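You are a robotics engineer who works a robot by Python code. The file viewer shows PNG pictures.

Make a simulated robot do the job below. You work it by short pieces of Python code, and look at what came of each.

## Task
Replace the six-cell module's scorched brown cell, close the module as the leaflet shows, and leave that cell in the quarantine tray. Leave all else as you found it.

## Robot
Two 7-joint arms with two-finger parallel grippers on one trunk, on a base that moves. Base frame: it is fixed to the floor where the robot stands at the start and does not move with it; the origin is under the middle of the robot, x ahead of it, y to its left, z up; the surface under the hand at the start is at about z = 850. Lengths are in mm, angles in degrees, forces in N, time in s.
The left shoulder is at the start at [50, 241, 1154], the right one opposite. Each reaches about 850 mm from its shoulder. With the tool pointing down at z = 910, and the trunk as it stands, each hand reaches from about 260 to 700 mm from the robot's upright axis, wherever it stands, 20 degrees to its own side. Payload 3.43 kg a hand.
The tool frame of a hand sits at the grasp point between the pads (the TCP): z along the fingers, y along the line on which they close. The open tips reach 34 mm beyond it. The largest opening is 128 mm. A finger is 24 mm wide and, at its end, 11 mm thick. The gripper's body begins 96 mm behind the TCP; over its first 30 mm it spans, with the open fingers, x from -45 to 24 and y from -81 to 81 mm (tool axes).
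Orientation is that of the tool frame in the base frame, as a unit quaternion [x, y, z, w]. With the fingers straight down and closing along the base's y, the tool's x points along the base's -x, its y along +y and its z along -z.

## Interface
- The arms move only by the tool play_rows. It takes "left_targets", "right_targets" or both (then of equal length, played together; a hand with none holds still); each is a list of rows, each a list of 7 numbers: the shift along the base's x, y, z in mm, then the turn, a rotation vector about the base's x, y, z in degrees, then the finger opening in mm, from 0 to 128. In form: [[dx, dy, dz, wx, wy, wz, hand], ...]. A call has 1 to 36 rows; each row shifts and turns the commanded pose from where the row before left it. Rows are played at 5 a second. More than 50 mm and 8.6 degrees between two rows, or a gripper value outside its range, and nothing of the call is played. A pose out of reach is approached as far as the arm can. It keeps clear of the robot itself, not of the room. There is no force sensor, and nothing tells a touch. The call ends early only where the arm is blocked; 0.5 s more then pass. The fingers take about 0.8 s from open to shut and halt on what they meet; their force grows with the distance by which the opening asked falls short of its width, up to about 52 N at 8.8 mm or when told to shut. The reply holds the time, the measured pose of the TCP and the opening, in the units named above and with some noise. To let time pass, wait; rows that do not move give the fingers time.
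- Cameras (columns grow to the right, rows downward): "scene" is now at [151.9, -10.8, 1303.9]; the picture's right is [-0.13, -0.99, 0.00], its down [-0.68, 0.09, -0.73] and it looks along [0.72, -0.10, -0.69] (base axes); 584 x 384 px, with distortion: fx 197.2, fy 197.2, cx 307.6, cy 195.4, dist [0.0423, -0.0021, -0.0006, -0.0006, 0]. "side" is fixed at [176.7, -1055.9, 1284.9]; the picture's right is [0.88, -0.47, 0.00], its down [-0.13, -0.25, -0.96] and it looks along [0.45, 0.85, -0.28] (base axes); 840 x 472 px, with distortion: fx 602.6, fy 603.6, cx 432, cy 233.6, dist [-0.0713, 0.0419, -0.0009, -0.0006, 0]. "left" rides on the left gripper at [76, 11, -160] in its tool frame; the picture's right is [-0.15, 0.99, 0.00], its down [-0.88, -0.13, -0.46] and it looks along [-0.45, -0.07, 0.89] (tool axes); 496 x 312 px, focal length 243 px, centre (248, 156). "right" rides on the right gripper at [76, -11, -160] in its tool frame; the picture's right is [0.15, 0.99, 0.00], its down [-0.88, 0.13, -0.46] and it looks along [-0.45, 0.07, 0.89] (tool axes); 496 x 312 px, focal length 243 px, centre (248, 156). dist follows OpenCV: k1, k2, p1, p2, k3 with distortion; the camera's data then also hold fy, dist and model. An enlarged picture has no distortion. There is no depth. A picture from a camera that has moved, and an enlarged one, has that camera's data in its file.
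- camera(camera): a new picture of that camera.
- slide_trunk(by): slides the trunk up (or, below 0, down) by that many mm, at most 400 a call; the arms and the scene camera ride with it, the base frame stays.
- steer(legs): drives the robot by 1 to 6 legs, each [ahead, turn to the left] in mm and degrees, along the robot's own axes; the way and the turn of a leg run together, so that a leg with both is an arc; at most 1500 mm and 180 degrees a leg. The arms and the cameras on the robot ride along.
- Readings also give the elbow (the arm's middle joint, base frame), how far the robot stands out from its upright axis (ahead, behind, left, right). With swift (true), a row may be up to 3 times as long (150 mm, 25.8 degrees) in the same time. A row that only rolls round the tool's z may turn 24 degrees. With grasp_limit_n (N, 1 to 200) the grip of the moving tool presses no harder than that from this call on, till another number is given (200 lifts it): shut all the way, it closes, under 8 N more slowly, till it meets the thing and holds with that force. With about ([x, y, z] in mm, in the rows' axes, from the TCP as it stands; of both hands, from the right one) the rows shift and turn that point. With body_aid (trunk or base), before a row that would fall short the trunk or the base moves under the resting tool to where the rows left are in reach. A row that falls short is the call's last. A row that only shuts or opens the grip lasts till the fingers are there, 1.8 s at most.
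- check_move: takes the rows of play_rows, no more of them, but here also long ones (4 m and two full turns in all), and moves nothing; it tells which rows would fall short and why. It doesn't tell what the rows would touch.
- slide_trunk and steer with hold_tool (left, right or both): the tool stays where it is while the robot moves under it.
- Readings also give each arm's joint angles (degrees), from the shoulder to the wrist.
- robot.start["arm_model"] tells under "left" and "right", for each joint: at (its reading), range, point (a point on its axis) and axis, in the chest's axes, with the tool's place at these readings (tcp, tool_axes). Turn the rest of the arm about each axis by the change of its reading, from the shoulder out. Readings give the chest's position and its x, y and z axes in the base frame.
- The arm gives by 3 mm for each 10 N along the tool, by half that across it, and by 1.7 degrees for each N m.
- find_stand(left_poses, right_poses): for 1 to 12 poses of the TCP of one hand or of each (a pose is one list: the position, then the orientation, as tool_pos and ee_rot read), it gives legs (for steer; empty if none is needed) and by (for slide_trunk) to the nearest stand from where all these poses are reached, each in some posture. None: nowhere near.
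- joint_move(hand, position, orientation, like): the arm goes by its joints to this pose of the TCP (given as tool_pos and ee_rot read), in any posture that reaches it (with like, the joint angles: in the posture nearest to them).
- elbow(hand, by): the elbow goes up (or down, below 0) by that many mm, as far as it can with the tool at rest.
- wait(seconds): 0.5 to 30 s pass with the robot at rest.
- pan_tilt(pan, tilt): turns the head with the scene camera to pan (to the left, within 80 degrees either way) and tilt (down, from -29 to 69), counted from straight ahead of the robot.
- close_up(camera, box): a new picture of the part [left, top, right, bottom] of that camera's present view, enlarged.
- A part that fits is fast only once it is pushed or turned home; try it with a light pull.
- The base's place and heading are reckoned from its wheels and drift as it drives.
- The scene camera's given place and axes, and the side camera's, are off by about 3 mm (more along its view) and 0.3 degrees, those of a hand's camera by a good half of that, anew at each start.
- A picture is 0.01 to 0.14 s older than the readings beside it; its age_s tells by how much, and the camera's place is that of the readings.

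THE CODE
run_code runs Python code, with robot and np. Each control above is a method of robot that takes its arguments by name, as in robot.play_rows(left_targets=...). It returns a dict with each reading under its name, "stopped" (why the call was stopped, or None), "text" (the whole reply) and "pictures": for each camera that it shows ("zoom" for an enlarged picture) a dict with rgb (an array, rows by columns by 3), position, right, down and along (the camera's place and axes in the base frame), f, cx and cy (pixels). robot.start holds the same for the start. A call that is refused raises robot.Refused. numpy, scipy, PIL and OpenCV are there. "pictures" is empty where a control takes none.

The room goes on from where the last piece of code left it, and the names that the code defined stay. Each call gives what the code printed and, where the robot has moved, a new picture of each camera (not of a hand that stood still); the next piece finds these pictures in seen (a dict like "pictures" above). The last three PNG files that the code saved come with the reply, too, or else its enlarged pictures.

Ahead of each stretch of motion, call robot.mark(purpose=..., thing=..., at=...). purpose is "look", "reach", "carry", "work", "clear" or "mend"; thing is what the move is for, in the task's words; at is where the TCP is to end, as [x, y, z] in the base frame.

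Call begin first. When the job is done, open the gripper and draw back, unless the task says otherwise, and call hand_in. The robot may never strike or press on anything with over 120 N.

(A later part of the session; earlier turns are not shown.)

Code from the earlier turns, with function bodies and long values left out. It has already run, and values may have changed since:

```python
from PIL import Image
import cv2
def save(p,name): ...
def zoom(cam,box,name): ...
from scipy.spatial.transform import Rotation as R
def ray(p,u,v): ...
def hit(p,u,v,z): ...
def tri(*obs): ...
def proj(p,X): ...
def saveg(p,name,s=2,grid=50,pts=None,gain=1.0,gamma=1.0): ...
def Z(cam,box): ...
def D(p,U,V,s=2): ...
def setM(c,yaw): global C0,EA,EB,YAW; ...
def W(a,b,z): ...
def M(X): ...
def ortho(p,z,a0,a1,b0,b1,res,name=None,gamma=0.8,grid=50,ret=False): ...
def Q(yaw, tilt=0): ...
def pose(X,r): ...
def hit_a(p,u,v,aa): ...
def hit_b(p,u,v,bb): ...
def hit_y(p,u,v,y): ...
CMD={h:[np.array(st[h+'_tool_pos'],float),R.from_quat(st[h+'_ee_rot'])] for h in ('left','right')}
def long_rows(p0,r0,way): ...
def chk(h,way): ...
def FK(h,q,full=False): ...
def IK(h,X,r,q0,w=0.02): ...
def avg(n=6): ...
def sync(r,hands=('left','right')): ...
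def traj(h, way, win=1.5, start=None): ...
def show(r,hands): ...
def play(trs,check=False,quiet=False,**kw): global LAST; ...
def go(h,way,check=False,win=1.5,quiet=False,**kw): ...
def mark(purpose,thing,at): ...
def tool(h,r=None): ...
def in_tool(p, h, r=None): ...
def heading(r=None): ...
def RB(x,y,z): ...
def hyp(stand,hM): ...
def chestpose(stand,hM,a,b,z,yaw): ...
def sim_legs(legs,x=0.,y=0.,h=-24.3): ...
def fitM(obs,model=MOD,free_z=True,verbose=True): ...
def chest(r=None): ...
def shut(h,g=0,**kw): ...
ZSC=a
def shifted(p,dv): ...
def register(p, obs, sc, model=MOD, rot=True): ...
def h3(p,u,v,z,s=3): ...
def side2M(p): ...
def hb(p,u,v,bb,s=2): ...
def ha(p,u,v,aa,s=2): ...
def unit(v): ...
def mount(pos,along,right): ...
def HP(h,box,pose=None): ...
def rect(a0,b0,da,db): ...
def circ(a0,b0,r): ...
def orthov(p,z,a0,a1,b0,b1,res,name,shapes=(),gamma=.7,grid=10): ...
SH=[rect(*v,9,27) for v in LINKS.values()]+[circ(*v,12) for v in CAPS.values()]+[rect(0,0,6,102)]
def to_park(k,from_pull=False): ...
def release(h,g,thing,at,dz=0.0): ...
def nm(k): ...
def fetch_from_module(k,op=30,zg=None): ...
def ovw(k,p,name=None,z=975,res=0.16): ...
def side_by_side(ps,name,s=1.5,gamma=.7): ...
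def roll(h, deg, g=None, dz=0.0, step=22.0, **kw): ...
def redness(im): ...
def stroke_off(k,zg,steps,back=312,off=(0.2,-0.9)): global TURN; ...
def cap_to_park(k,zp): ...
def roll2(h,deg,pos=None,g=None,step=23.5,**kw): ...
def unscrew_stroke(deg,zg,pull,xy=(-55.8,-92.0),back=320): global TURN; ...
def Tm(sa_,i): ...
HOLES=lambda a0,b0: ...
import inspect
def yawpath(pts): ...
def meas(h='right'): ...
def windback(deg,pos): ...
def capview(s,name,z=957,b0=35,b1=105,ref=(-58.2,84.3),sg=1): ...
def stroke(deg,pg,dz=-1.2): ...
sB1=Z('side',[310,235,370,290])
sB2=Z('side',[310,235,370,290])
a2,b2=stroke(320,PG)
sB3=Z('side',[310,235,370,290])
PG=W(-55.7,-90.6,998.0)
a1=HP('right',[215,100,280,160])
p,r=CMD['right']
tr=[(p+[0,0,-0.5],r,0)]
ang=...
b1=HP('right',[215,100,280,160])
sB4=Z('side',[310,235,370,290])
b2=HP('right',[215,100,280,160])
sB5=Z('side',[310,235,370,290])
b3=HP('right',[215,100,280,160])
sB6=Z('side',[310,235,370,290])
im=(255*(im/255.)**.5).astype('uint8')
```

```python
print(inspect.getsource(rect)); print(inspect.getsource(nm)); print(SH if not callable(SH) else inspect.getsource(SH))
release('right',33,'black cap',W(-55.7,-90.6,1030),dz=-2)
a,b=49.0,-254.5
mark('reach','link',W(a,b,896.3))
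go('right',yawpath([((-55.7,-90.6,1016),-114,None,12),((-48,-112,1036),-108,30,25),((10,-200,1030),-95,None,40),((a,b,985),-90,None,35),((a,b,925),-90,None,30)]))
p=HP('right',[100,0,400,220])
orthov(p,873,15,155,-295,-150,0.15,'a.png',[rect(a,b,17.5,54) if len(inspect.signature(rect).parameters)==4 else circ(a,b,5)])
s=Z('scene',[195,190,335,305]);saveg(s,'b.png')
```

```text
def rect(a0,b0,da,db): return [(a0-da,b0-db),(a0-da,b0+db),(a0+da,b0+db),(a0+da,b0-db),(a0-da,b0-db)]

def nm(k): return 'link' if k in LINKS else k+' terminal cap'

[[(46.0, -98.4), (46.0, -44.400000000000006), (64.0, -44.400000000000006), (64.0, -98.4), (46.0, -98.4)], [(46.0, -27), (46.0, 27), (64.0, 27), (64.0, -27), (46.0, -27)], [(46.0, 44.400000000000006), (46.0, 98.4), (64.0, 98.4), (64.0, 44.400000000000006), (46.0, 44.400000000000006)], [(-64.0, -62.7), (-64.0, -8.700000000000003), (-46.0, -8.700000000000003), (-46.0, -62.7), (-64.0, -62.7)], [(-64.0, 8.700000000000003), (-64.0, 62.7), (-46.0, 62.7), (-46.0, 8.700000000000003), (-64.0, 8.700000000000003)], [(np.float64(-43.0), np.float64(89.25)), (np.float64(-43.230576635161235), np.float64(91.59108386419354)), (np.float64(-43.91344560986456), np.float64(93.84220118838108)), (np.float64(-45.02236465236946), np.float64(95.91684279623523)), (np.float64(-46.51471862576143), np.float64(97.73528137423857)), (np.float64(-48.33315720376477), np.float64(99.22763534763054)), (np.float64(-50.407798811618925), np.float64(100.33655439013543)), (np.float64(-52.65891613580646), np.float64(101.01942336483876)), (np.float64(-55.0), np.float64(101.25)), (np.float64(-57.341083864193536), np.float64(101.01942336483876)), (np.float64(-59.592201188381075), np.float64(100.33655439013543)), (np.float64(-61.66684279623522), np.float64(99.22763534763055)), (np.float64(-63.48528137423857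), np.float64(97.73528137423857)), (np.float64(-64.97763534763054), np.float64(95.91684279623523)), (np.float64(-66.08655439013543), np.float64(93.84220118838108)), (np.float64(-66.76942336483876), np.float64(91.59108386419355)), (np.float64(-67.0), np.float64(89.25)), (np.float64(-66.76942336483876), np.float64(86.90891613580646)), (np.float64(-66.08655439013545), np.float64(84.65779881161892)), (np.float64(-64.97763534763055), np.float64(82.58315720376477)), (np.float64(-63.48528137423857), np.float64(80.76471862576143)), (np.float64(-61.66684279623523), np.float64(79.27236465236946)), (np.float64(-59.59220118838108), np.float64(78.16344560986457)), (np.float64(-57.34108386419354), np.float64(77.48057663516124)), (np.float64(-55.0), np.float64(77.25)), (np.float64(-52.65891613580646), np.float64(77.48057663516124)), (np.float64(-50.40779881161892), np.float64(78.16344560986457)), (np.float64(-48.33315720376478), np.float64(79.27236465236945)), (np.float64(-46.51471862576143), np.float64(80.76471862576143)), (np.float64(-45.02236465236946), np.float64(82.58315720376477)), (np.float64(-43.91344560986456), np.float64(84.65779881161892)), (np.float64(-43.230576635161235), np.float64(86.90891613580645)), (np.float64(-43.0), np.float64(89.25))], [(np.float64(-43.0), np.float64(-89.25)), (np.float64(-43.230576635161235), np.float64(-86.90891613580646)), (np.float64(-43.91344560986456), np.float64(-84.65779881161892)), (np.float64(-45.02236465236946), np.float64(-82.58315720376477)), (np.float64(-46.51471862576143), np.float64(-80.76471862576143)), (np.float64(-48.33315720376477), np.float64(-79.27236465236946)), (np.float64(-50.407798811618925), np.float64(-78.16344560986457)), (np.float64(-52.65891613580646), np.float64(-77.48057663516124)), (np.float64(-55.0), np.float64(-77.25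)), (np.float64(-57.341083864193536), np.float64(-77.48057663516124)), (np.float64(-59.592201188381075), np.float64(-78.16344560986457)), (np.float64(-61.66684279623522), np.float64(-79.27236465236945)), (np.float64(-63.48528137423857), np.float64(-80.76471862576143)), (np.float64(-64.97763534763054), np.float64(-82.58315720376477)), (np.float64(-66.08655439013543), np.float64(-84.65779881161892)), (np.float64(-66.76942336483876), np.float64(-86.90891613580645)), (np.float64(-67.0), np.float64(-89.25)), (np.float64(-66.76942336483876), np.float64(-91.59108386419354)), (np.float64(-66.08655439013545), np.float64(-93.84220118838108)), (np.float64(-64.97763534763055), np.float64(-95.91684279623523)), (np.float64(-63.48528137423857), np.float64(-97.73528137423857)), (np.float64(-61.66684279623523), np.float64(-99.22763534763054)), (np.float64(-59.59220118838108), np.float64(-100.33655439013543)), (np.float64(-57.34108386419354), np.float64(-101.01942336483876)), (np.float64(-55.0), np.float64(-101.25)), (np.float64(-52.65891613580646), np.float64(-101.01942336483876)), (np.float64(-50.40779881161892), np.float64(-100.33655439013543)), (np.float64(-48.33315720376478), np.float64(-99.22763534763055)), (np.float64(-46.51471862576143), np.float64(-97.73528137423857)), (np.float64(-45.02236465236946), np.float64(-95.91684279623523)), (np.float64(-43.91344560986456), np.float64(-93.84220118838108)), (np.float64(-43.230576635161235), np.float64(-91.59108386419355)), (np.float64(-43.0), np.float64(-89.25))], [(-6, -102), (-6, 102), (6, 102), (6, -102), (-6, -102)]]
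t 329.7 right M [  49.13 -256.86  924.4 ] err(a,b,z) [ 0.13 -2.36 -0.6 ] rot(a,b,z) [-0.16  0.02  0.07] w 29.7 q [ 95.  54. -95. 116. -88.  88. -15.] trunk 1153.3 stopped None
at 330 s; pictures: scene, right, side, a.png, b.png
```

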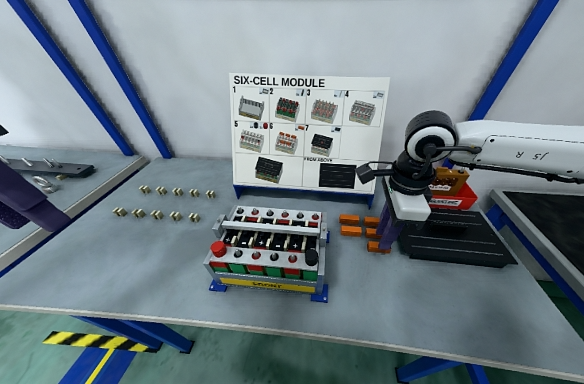

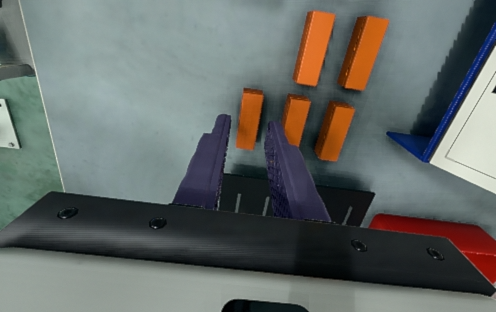

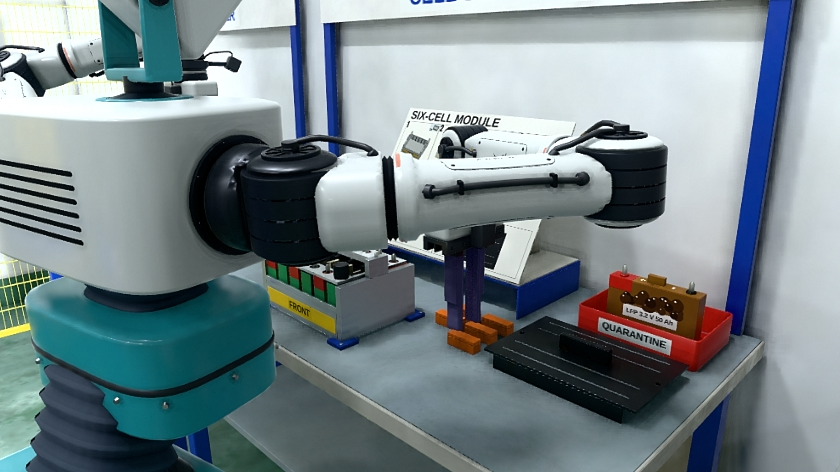

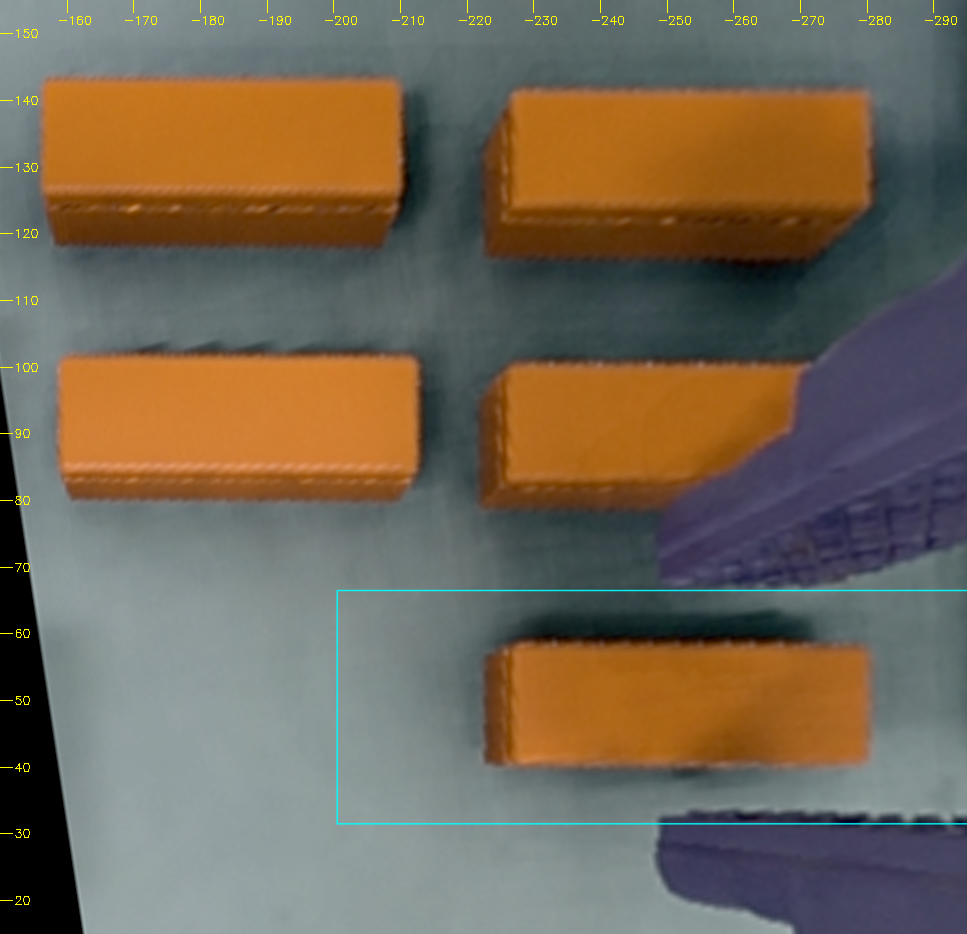

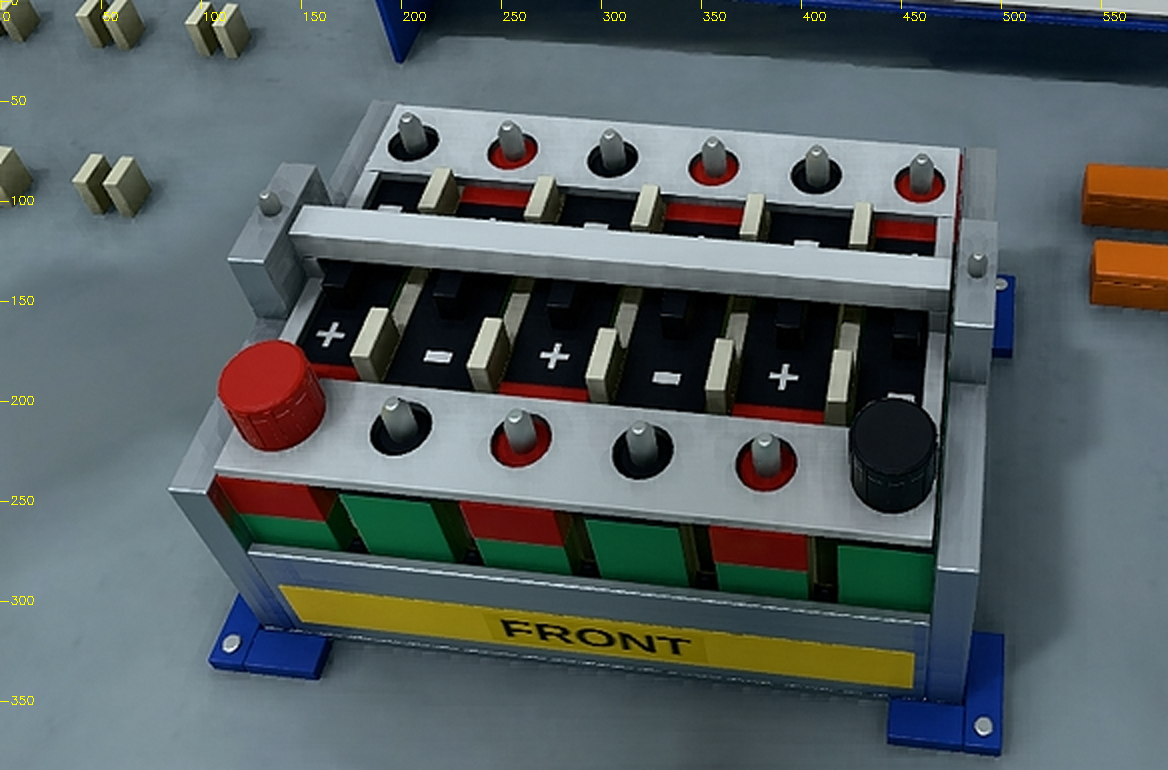

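```python
LP={'L5':(49.4,-253.7),'L3':(91.8,-253.4),'L1':(132.6,-253.7),'L4':(93,-185.7),'L2':(134.6,-183.3)}
def grab_link(k,a,b):
    mark('reach','link',W(a,b,896.3))
    go('right',[(W(a,b,896.3),None,None,12)],quiet=True)
    shut('right')
    p=HP('right',[190,60,310,190])
    return orthov(p,873.0,a-16,a+16,b-38,b+38,0.07,None,[rect(a,b,9,27)],gamma=.7)
def carry_link(k,sa,sb):
    a,b,_=M(CMD['right'][0])
    mark('carry','link',W(sa,sb,998))
    f=(-150-b)/(sb-b)
    go('right',[(W(a,b,925),None,None,16),(W(a+(sa-a)*f*0.4,b+(-150-b)*0.5,1020),None,None,36),(W(a+(sa-a)*f,-150,1048),None,None,36),(W(sa,sb-6,1046),None,None,40),(W(sa,sb,1032),None,None,12),(W(sa,sb,1015),None,None,7)])
    return seat_view(sa,sb)
def seat_view(sa,sb,name='b.png',pose=None):
    p=HP('right',[60,0,440,215],pose)
    i0=(sb/35.6)
    tips=[circ(sa+da,sb+17.8+35.6*i,2) for i in range(-3,3) for da in (0,-110*np.sign(sa))]
    orthov(p,966.5,-75,75,sb-75,sb+100,0.16,name,tips)
    return p
im=grab_link('L5',*LP['L5']);Image.fromarray(im).save('a.png')
p=carry_link('L5',-55.8,35.3)
s=Z('scene',[205,215,290,280]);saveg(s,'c.png',gamma=.7)
```

```text
t 331.6 right M [  48.43 -253.22  896.2 ] err(a,b,z) [-0.97  0.48 -0.1 ] rot(a,b,z) [-0.18 -0.14  0.07] w 17.2 q [ 92.  53. -97. 116. -91.  85. -14.] trunk 1156.5 stopped None
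t 335.3 right M [ -55.06   35.59 1015.9 ] err(a,b,z) [0.74 0.29 0.9 ] rot(a,b,z) [-0.16  0.02  0.07] w 17.2 q [106.  -1. -90.  88. -74.  91.  12.] trunk 1154.9 stopped None
at 335 s; pictures: scene, right, side, a.png, b.png, c.png
```

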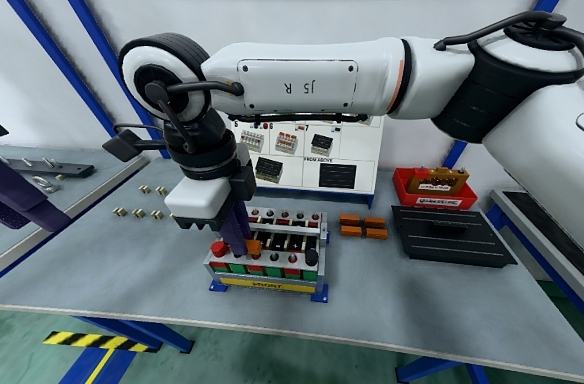

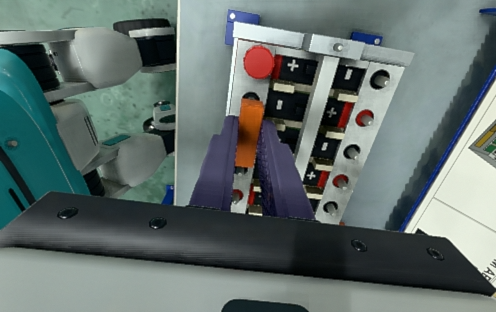

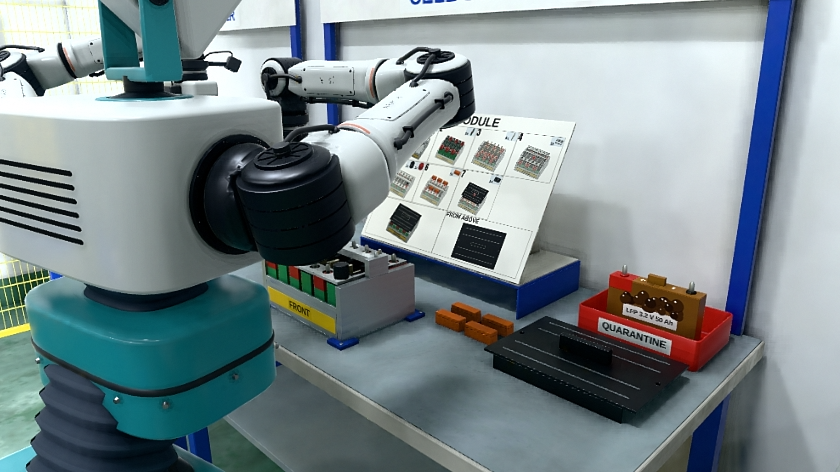

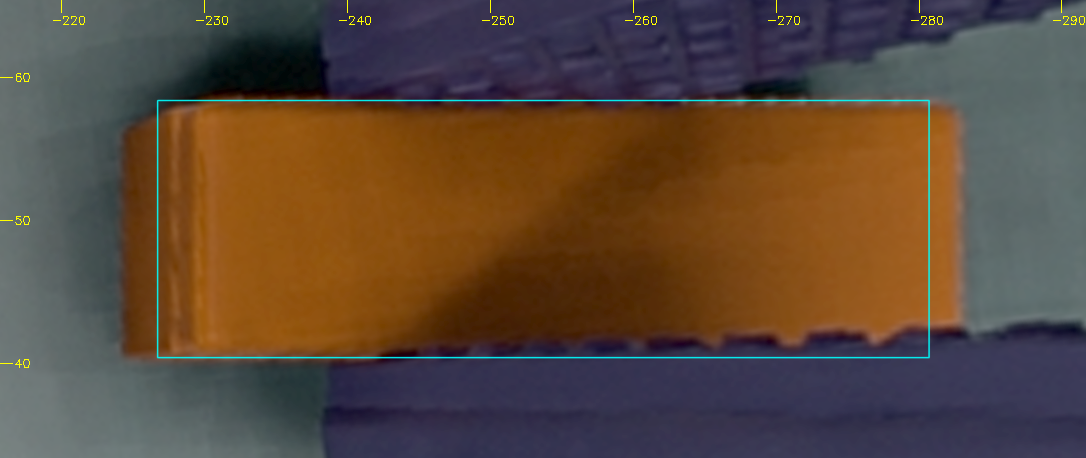

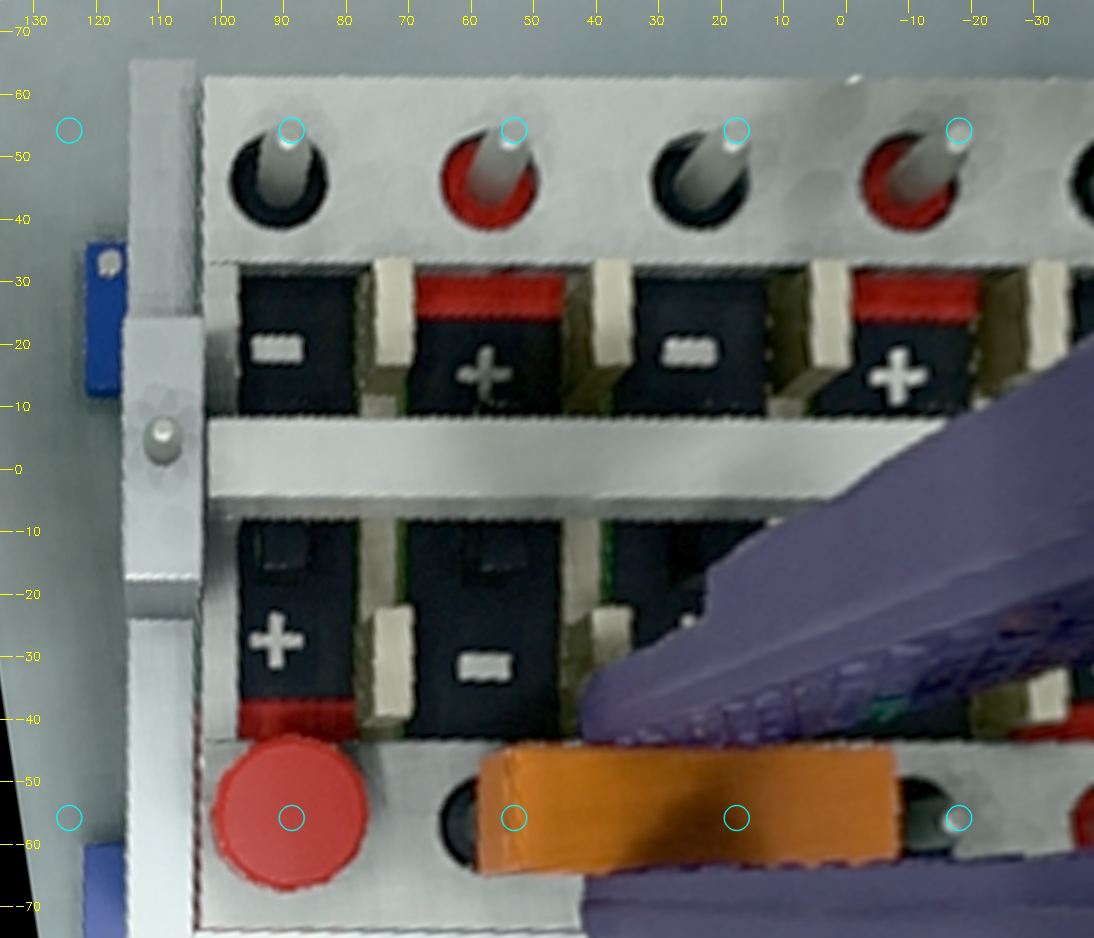

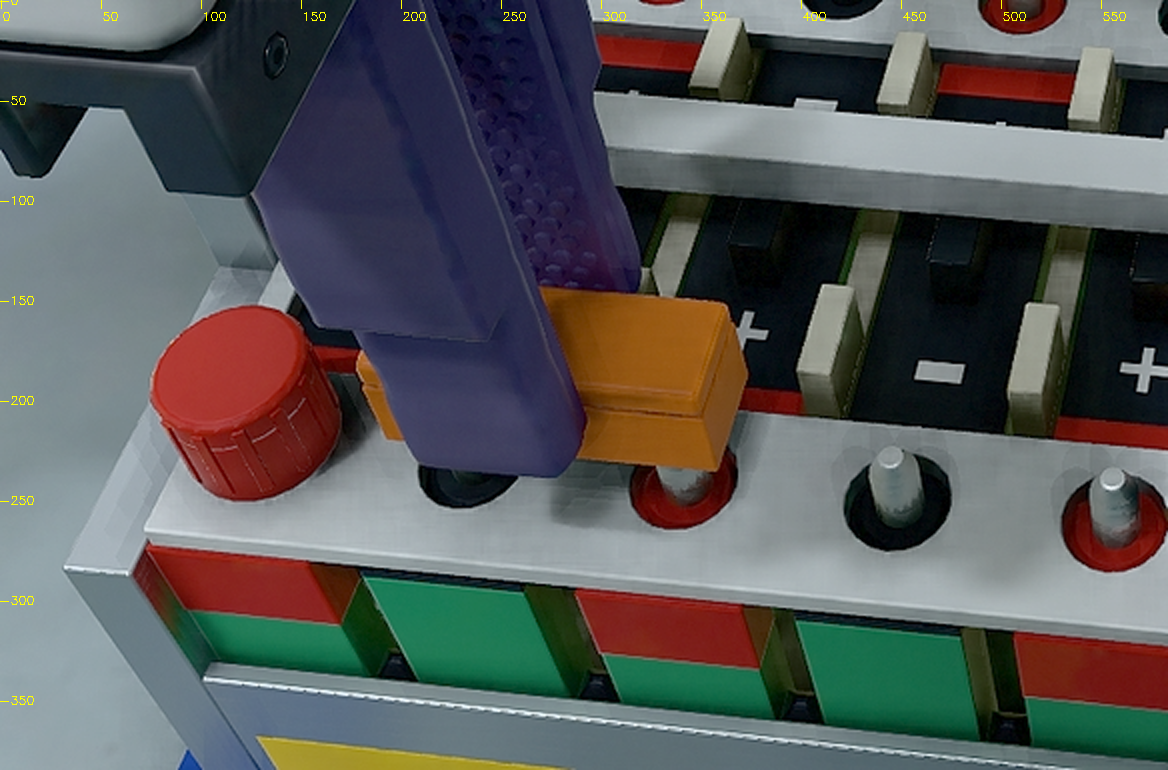

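```python
def fine(sa,sb,name='b.png',pose=None,grip_h=23.3):
    # link outline (at its top) and terminal tips (at 966.5), both against the wanted seat centre sa,sb
    pose=pose or CMD['right']
    p1=HP('right',[190,60,310,200],pose);p2=HP('right',[290,40,440,215] if sa<0 else [60,20,220,215],pose)
    i1=orthov(p1,pose[0][2]-grip_h,sa-14,sa+14,sb-65,sb+65,0.1,None,[rect(sa,sb,9,27)])
    tips=[circ(sa+da,sb+17.8+35.6*i,2) for i in range(-3,3) for da in (0,-110*np.sign(sa))]
    i2=orthov(p1,966.5,sa-14,sa+14,sb-65,sb+65,0.1,None,tips)
    oa=sa-110*np.sign(sa)
    i3=orthov(p2,966.5,oa-14,oa+14,sb-65,sb+65,0.1,None,tips)
    Image.fromarray(np.vstack([i1,i2,i3])).save(name)
go('right',[(W(-56.1,38.1,1012.5),None,None,2.5)],win=0)
fine(-56.1,35.8)
```

```text
t 335.9 right M [ -55.15   37.39 1014.4 ] err(a,b,z) [ 0.95 -0.71  1.9 ] rot(a,b,z) [-0.16  0.02  0.07] w 17.2 q [106.  -1. -90.  87. -74.  91.  12.] trunk 1154.9 stopped None
at 336 s; pictures: scene, side, b.png
```

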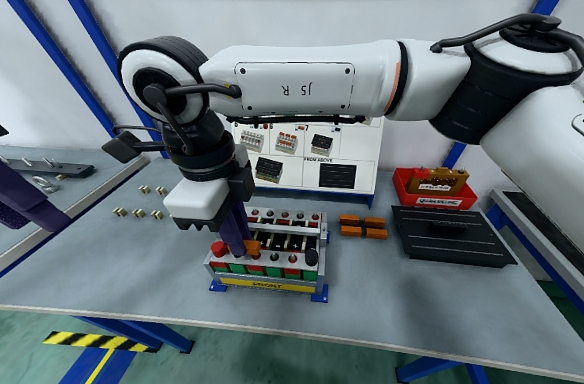

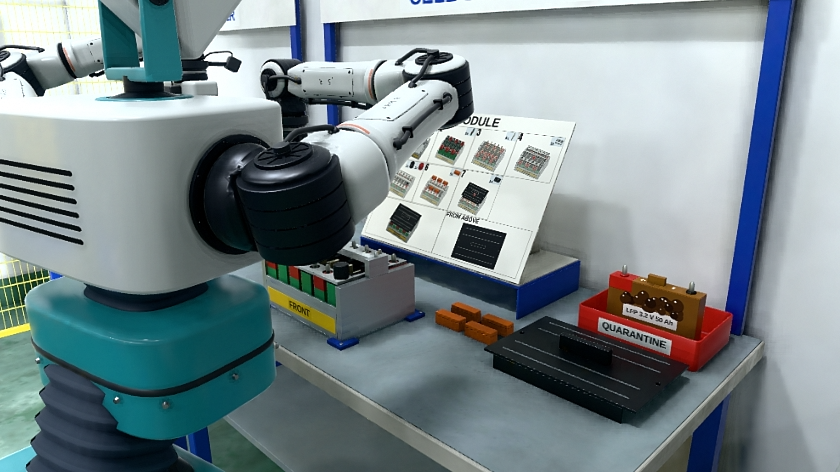

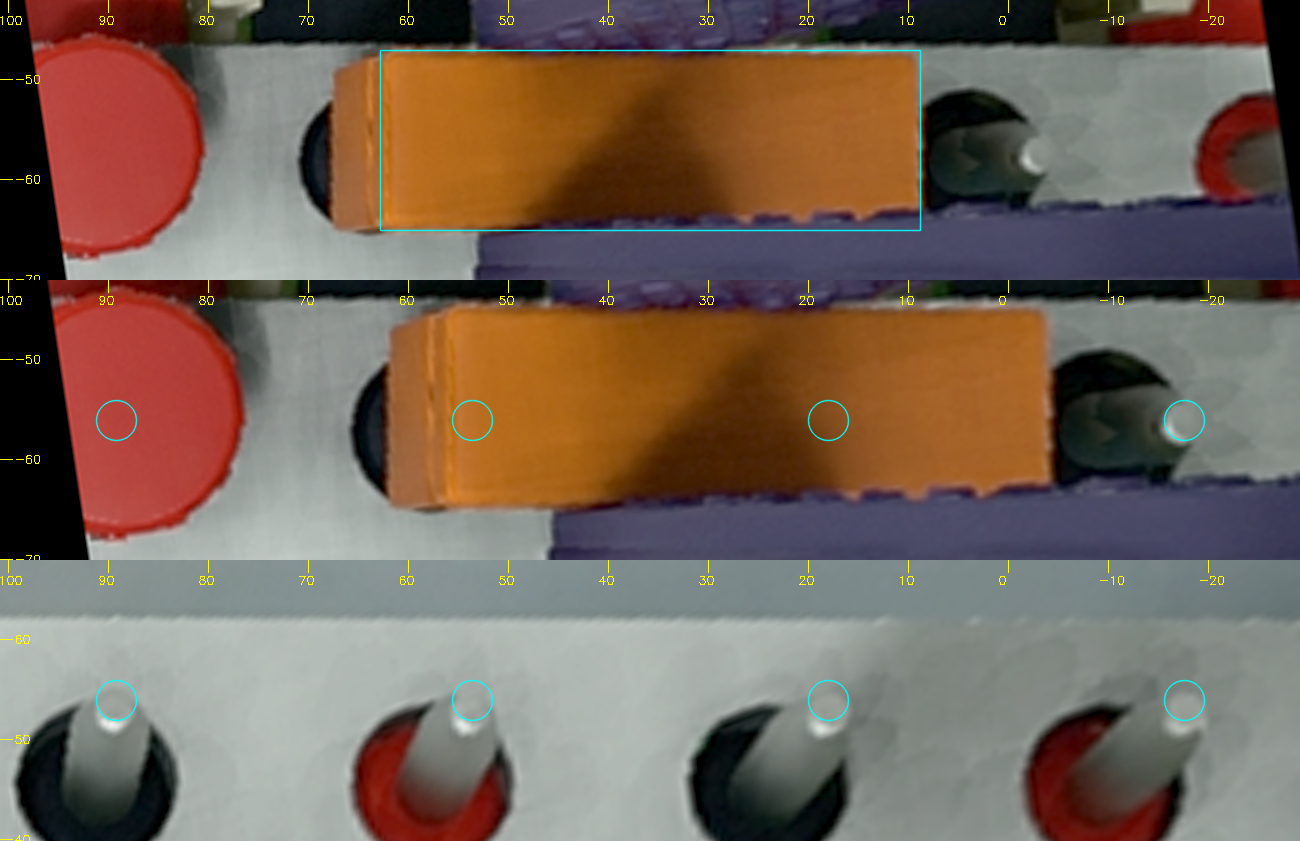

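```python
def lower_link(ca,cb):
    go('right',[(W(ca,cb,1004),None,None,3)],win=0)
    dz=meas()[0][2]-1004
    if dz>3.2: print('caught');return False
    mark('work','link',W(ca,cb,998))
    go('right',[(W(ca,cb,993),None,None,2.8)],win=0)
    return True
lower_link(-56.4,38.2)
s0=Z('scene',[205,225,290,285]);saveg(s0,'c.png',gamma=.7)
```

```text
t 336.8 right M [ -56.14   38.31 1005.7 ] err(a,b,z) [0.26 0.11 1.7 ] rot(a,b,z) [-0.09 -0.07  0.07] w 17.2 q [105.  -1. -90.  88. -75.  90.  12.] trunk 1154.9 stopped None
t 338.0 right M [-55.58  37.   997.4 ] err(a,b,z) [ 0.82 -1.2   4.4 ] rot(a,b,z) [-0.11 -0.23 -0.09] w 17.2 q [105.  -1. -91.  88. -75.  89.  13.] trunk 1155.0 stopped None
at 338 s; pictures: scene, right, side, c.png
```

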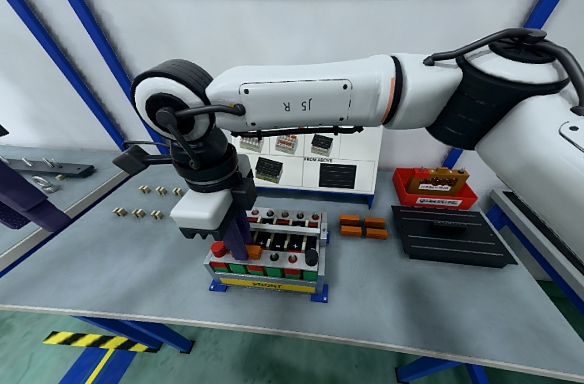

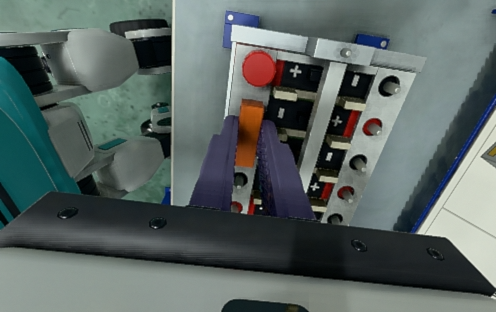

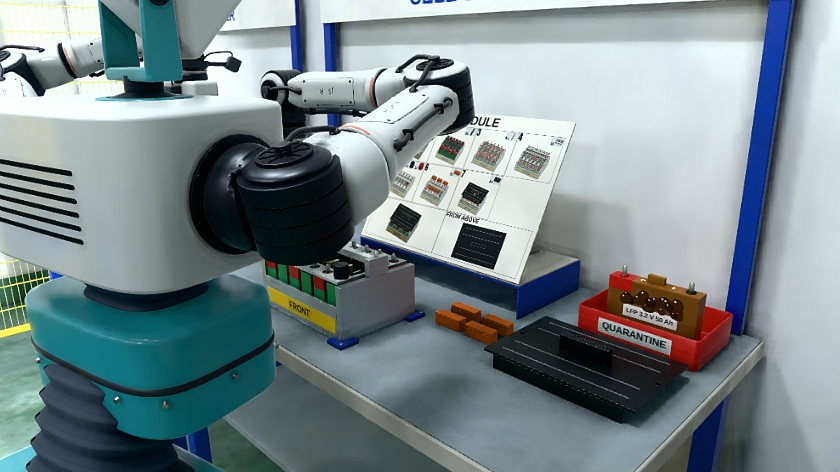

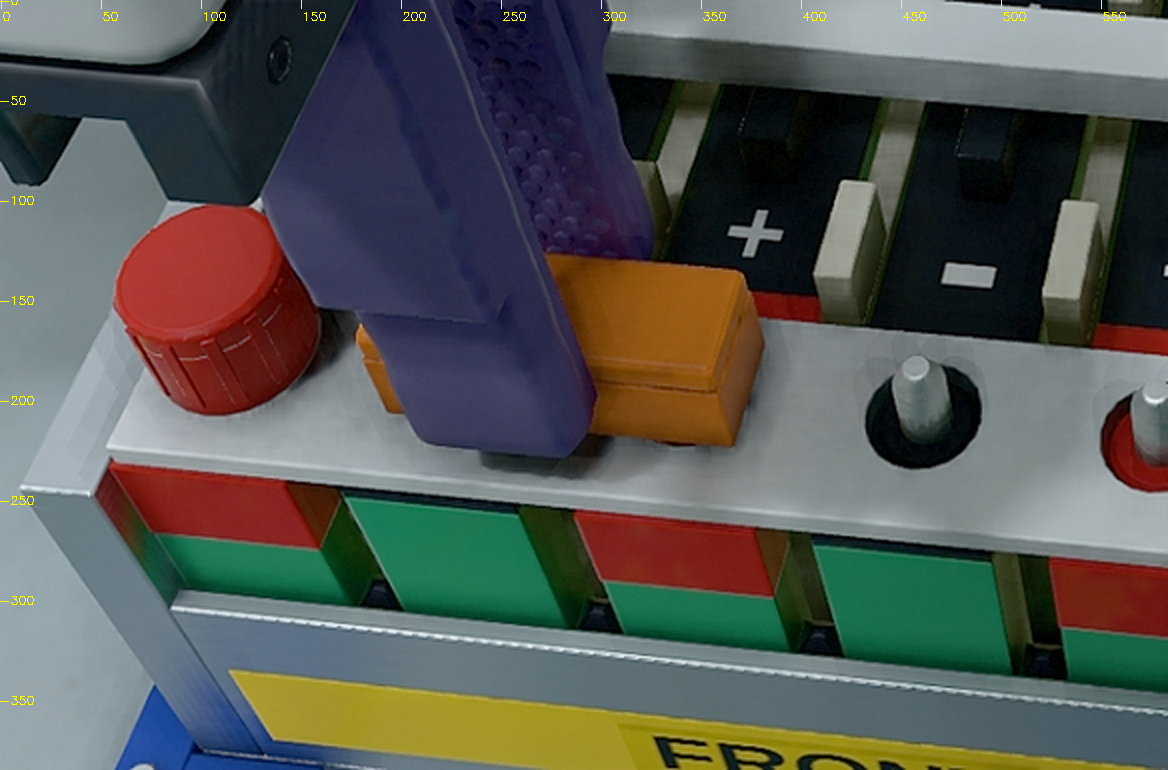

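```python
box=[225,235,275,275]
s0=Z('scene',box);h0=HP('right',[190,60,310,190])
go('right',[(W(-56.4,38.2,986),None,None,3.5)],win=0)
s1=Z('scene',box);h1=HP('right',[190,60,310,190])
side_by_side([s0,s1],'a.png',1.4,.7);side_by_side([h0,h1],'b.png',1.4,.7)
```

```text
t 338.6 right M [-55.61  36.9  997.3 ] err(a,b,z) [ 0.79 -1.3  11.3 ] rot(a,b,z) [-0.11 -0.23 -0.09] w 17.2 q [105.  -1. -91.  88. -76.  89.  12.] trunk 1155.6 stopped None
at 339 s; pictures: scene, side, a.png, b.png
```

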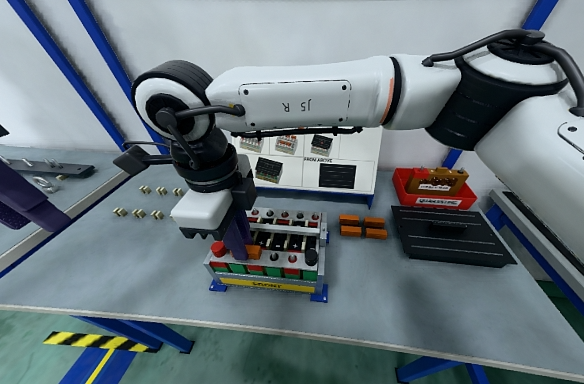

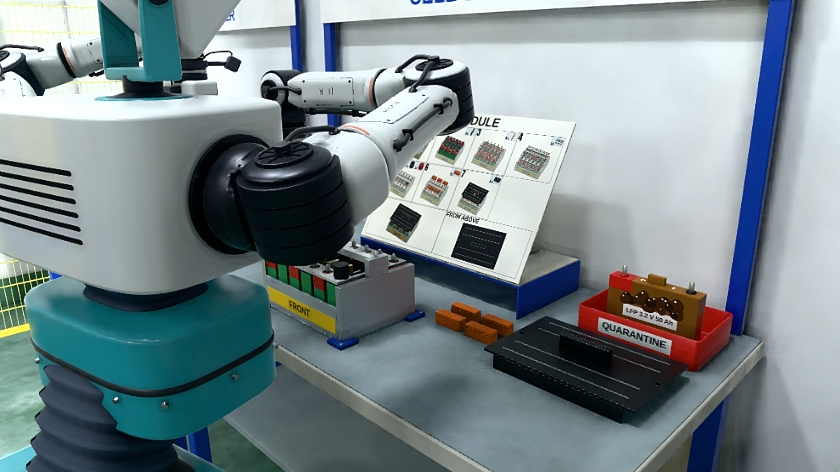

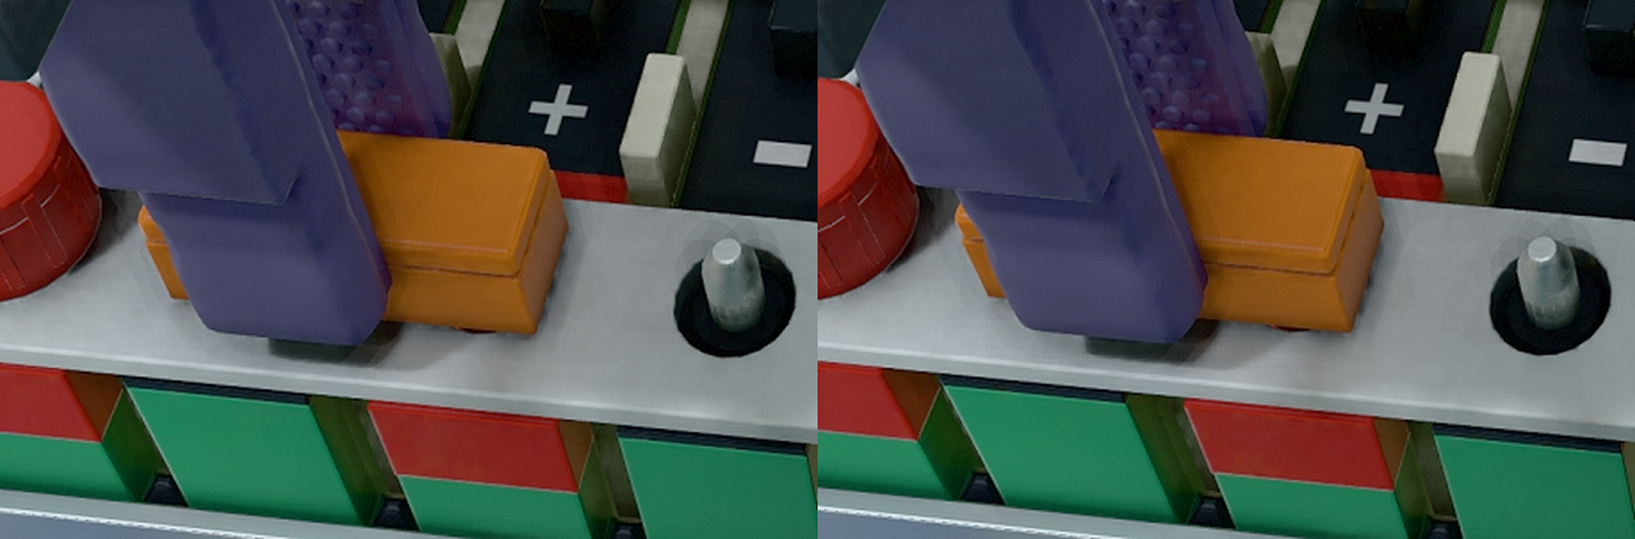

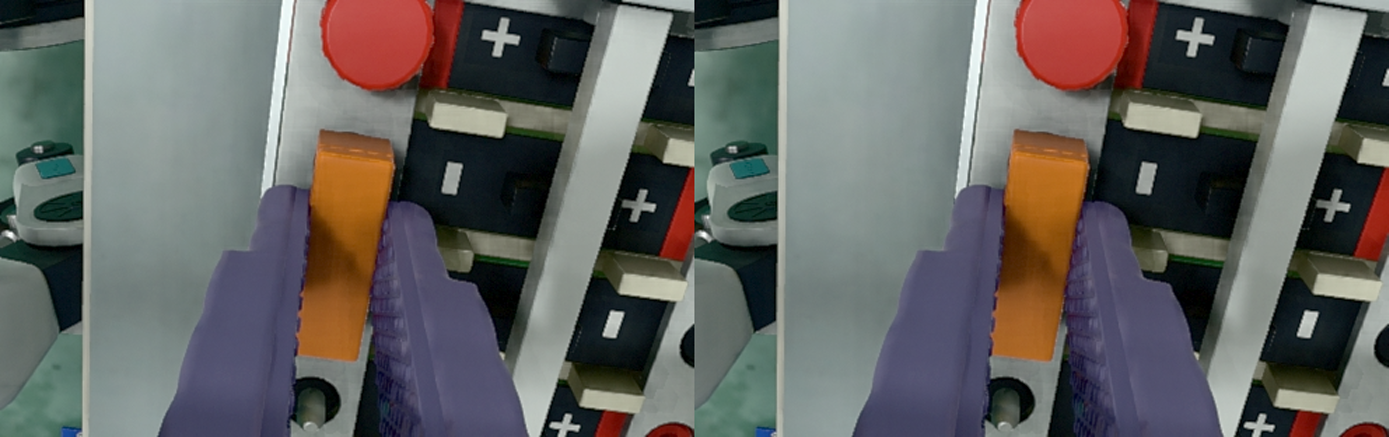

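```python
go('right',[(W(-56.2,37.8,1000),None,None,5)],win=0)
s2=Z('scene',box);h2=HP('right',[190,60,310,190])
side_by_side([s1,s2],'a.png',1.4,.7)
saveg(ZSC,'b.png',gamma=.7)
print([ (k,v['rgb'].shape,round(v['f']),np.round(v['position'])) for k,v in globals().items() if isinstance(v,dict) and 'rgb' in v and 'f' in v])
```

```text
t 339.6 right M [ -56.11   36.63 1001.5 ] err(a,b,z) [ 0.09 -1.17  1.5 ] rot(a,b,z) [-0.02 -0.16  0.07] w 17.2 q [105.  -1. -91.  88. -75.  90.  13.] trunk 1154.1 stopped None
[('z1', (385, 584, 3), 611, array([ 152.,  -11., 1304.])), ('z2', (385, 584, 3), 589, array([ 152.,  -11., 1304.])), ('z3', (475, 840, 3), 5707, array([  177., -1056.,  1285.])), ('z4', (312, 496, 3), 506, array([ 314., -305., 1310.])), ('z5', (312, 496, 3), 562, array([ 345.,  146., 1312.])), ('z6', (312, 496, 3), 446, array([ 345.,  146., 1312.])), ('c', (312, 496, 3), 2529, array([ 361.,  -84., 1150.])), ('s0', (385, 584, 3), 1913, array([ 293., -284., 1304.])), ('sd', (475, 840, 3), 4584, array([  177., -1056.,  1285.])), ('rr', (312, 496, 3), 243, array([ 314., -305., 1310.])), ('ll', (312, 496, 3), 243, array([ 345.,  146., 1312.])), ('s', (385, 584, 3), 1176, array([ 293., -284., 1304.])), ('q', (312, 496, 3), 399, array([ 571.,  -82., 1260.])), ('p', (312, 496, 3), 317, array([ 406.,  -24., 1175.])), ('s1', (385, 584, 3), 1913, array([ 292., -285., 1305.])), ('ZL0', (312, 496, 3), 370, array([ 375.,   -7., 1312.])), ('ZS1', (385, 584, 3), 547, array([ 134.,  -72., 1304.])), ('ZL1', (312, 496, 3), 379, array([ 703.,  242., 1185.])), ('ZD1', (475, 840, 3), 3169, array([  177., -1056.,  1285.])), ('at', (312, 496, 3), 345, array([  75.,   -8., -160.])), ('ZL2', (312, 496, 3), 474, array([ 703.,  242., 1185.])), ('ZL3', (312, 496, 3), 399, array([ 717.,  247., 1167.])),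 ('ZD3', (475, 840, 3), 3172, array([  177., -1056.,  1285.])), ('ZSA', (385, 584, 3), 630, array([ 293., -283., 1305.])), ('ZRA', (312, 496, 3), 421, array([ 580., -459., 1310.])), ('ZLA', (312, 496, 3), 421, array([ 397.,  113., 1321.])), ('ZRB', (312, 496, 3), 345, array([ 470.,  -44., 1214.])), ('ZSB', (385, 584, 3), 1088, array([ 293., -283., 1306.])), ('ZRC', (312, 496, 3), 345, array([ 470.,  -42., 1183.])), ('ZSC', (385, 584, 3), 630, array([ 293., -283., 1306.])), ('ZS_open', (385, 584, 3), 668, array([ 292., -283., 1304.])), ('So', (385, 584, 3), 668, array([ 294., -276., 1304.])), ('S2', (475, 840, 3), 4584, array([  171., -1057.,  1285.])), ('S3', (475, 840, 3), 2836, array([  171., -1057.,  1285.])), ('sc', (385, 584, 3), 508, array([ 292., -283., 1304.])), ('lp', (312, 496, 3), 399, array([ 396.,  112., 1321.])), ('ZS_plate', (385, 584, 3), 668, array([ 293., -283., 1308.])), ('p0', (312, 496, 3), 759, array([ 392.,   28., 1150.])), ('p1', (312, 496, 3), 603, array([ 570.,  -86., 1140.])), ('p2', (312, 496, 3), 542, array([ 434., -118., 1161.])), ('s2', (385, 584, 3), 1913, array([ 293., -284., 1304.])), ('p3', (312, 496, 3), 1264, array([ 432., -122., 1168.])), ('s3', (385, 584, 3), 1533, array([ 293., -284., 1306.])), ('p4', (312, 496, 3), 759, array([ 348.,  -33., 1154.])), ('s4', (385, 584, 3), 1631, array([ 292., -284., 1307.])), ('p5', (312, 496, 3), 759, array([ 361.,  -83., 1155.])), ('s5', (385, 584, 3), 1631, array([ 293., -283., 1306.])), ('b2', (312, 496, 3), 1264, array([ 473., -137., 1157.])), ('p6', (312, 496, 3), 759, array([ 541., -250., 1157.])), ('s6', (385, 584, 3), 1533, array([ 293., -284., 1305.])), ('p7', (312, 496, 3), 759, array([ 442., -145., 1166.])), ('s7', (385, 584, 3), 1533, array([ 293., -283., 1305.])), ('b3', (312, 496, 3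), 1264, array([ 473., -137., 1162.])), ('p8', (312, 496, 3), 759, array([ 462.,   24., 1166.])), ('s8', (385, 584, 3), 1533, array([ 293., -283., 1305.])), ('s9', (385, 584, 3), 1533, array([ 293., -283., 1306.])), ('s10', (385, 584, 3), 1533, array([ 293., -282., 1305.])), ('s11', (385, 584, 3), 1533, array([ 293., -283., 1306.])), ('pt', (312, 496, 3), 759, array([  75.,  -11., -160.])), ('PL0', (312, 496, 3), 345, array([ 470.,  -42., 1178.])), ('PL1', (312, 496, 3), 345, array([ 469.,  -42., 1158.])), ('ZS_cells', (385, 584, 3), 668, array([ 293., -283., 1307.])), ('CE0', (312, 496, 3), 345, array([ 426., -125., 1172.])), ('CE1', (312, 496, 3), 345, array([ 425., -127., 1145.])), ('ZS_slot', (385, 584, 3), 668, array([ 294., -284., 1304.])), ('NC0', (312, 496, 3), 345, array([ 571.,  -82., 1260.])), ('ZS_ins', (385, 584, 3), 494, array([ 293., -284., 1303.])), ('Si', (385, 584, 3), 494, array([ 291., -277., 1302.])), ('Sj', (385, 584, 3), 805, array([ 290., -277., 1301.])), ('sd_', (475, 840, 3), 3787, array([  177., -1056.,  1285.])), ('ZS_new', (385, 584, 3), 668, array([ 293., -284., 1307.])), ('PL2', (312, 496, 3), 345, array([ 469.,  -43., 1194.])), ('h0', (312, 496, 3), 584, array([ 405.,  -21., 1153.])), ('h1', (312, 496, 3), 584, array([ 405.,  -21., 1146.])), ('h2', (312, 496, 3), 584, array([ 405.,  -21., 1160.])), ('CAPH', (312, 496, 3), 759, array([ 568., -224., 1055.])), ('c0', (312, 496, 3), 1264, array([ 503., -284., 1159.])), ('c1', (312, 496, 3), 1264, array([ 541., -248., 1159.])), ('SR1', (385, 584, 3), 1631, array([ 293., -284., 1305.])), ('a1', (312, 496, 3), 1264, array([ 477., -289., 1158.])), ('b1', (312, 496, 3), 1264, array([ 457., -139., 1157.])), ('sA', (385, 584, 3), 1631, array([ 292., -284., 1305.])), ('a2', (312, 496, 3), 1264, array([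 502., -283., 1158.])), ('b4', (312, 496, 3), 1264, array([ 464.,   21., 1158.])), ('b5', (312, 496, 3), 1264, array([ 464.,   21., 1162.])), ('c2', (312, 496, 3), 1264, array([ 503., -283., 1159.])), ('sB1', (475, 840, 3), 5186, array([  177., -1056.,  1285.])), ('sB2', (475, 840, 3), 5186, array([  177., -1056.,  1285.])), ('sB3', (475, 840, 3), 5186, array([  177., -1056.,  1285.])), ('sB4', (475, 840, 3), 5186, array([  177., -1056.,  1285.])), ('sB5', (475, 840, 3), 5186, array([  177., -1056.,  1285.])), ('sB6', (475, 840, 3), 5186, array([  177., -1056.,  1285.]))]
at 340 s; pictures: scene, right, side, a.png, b.png
```

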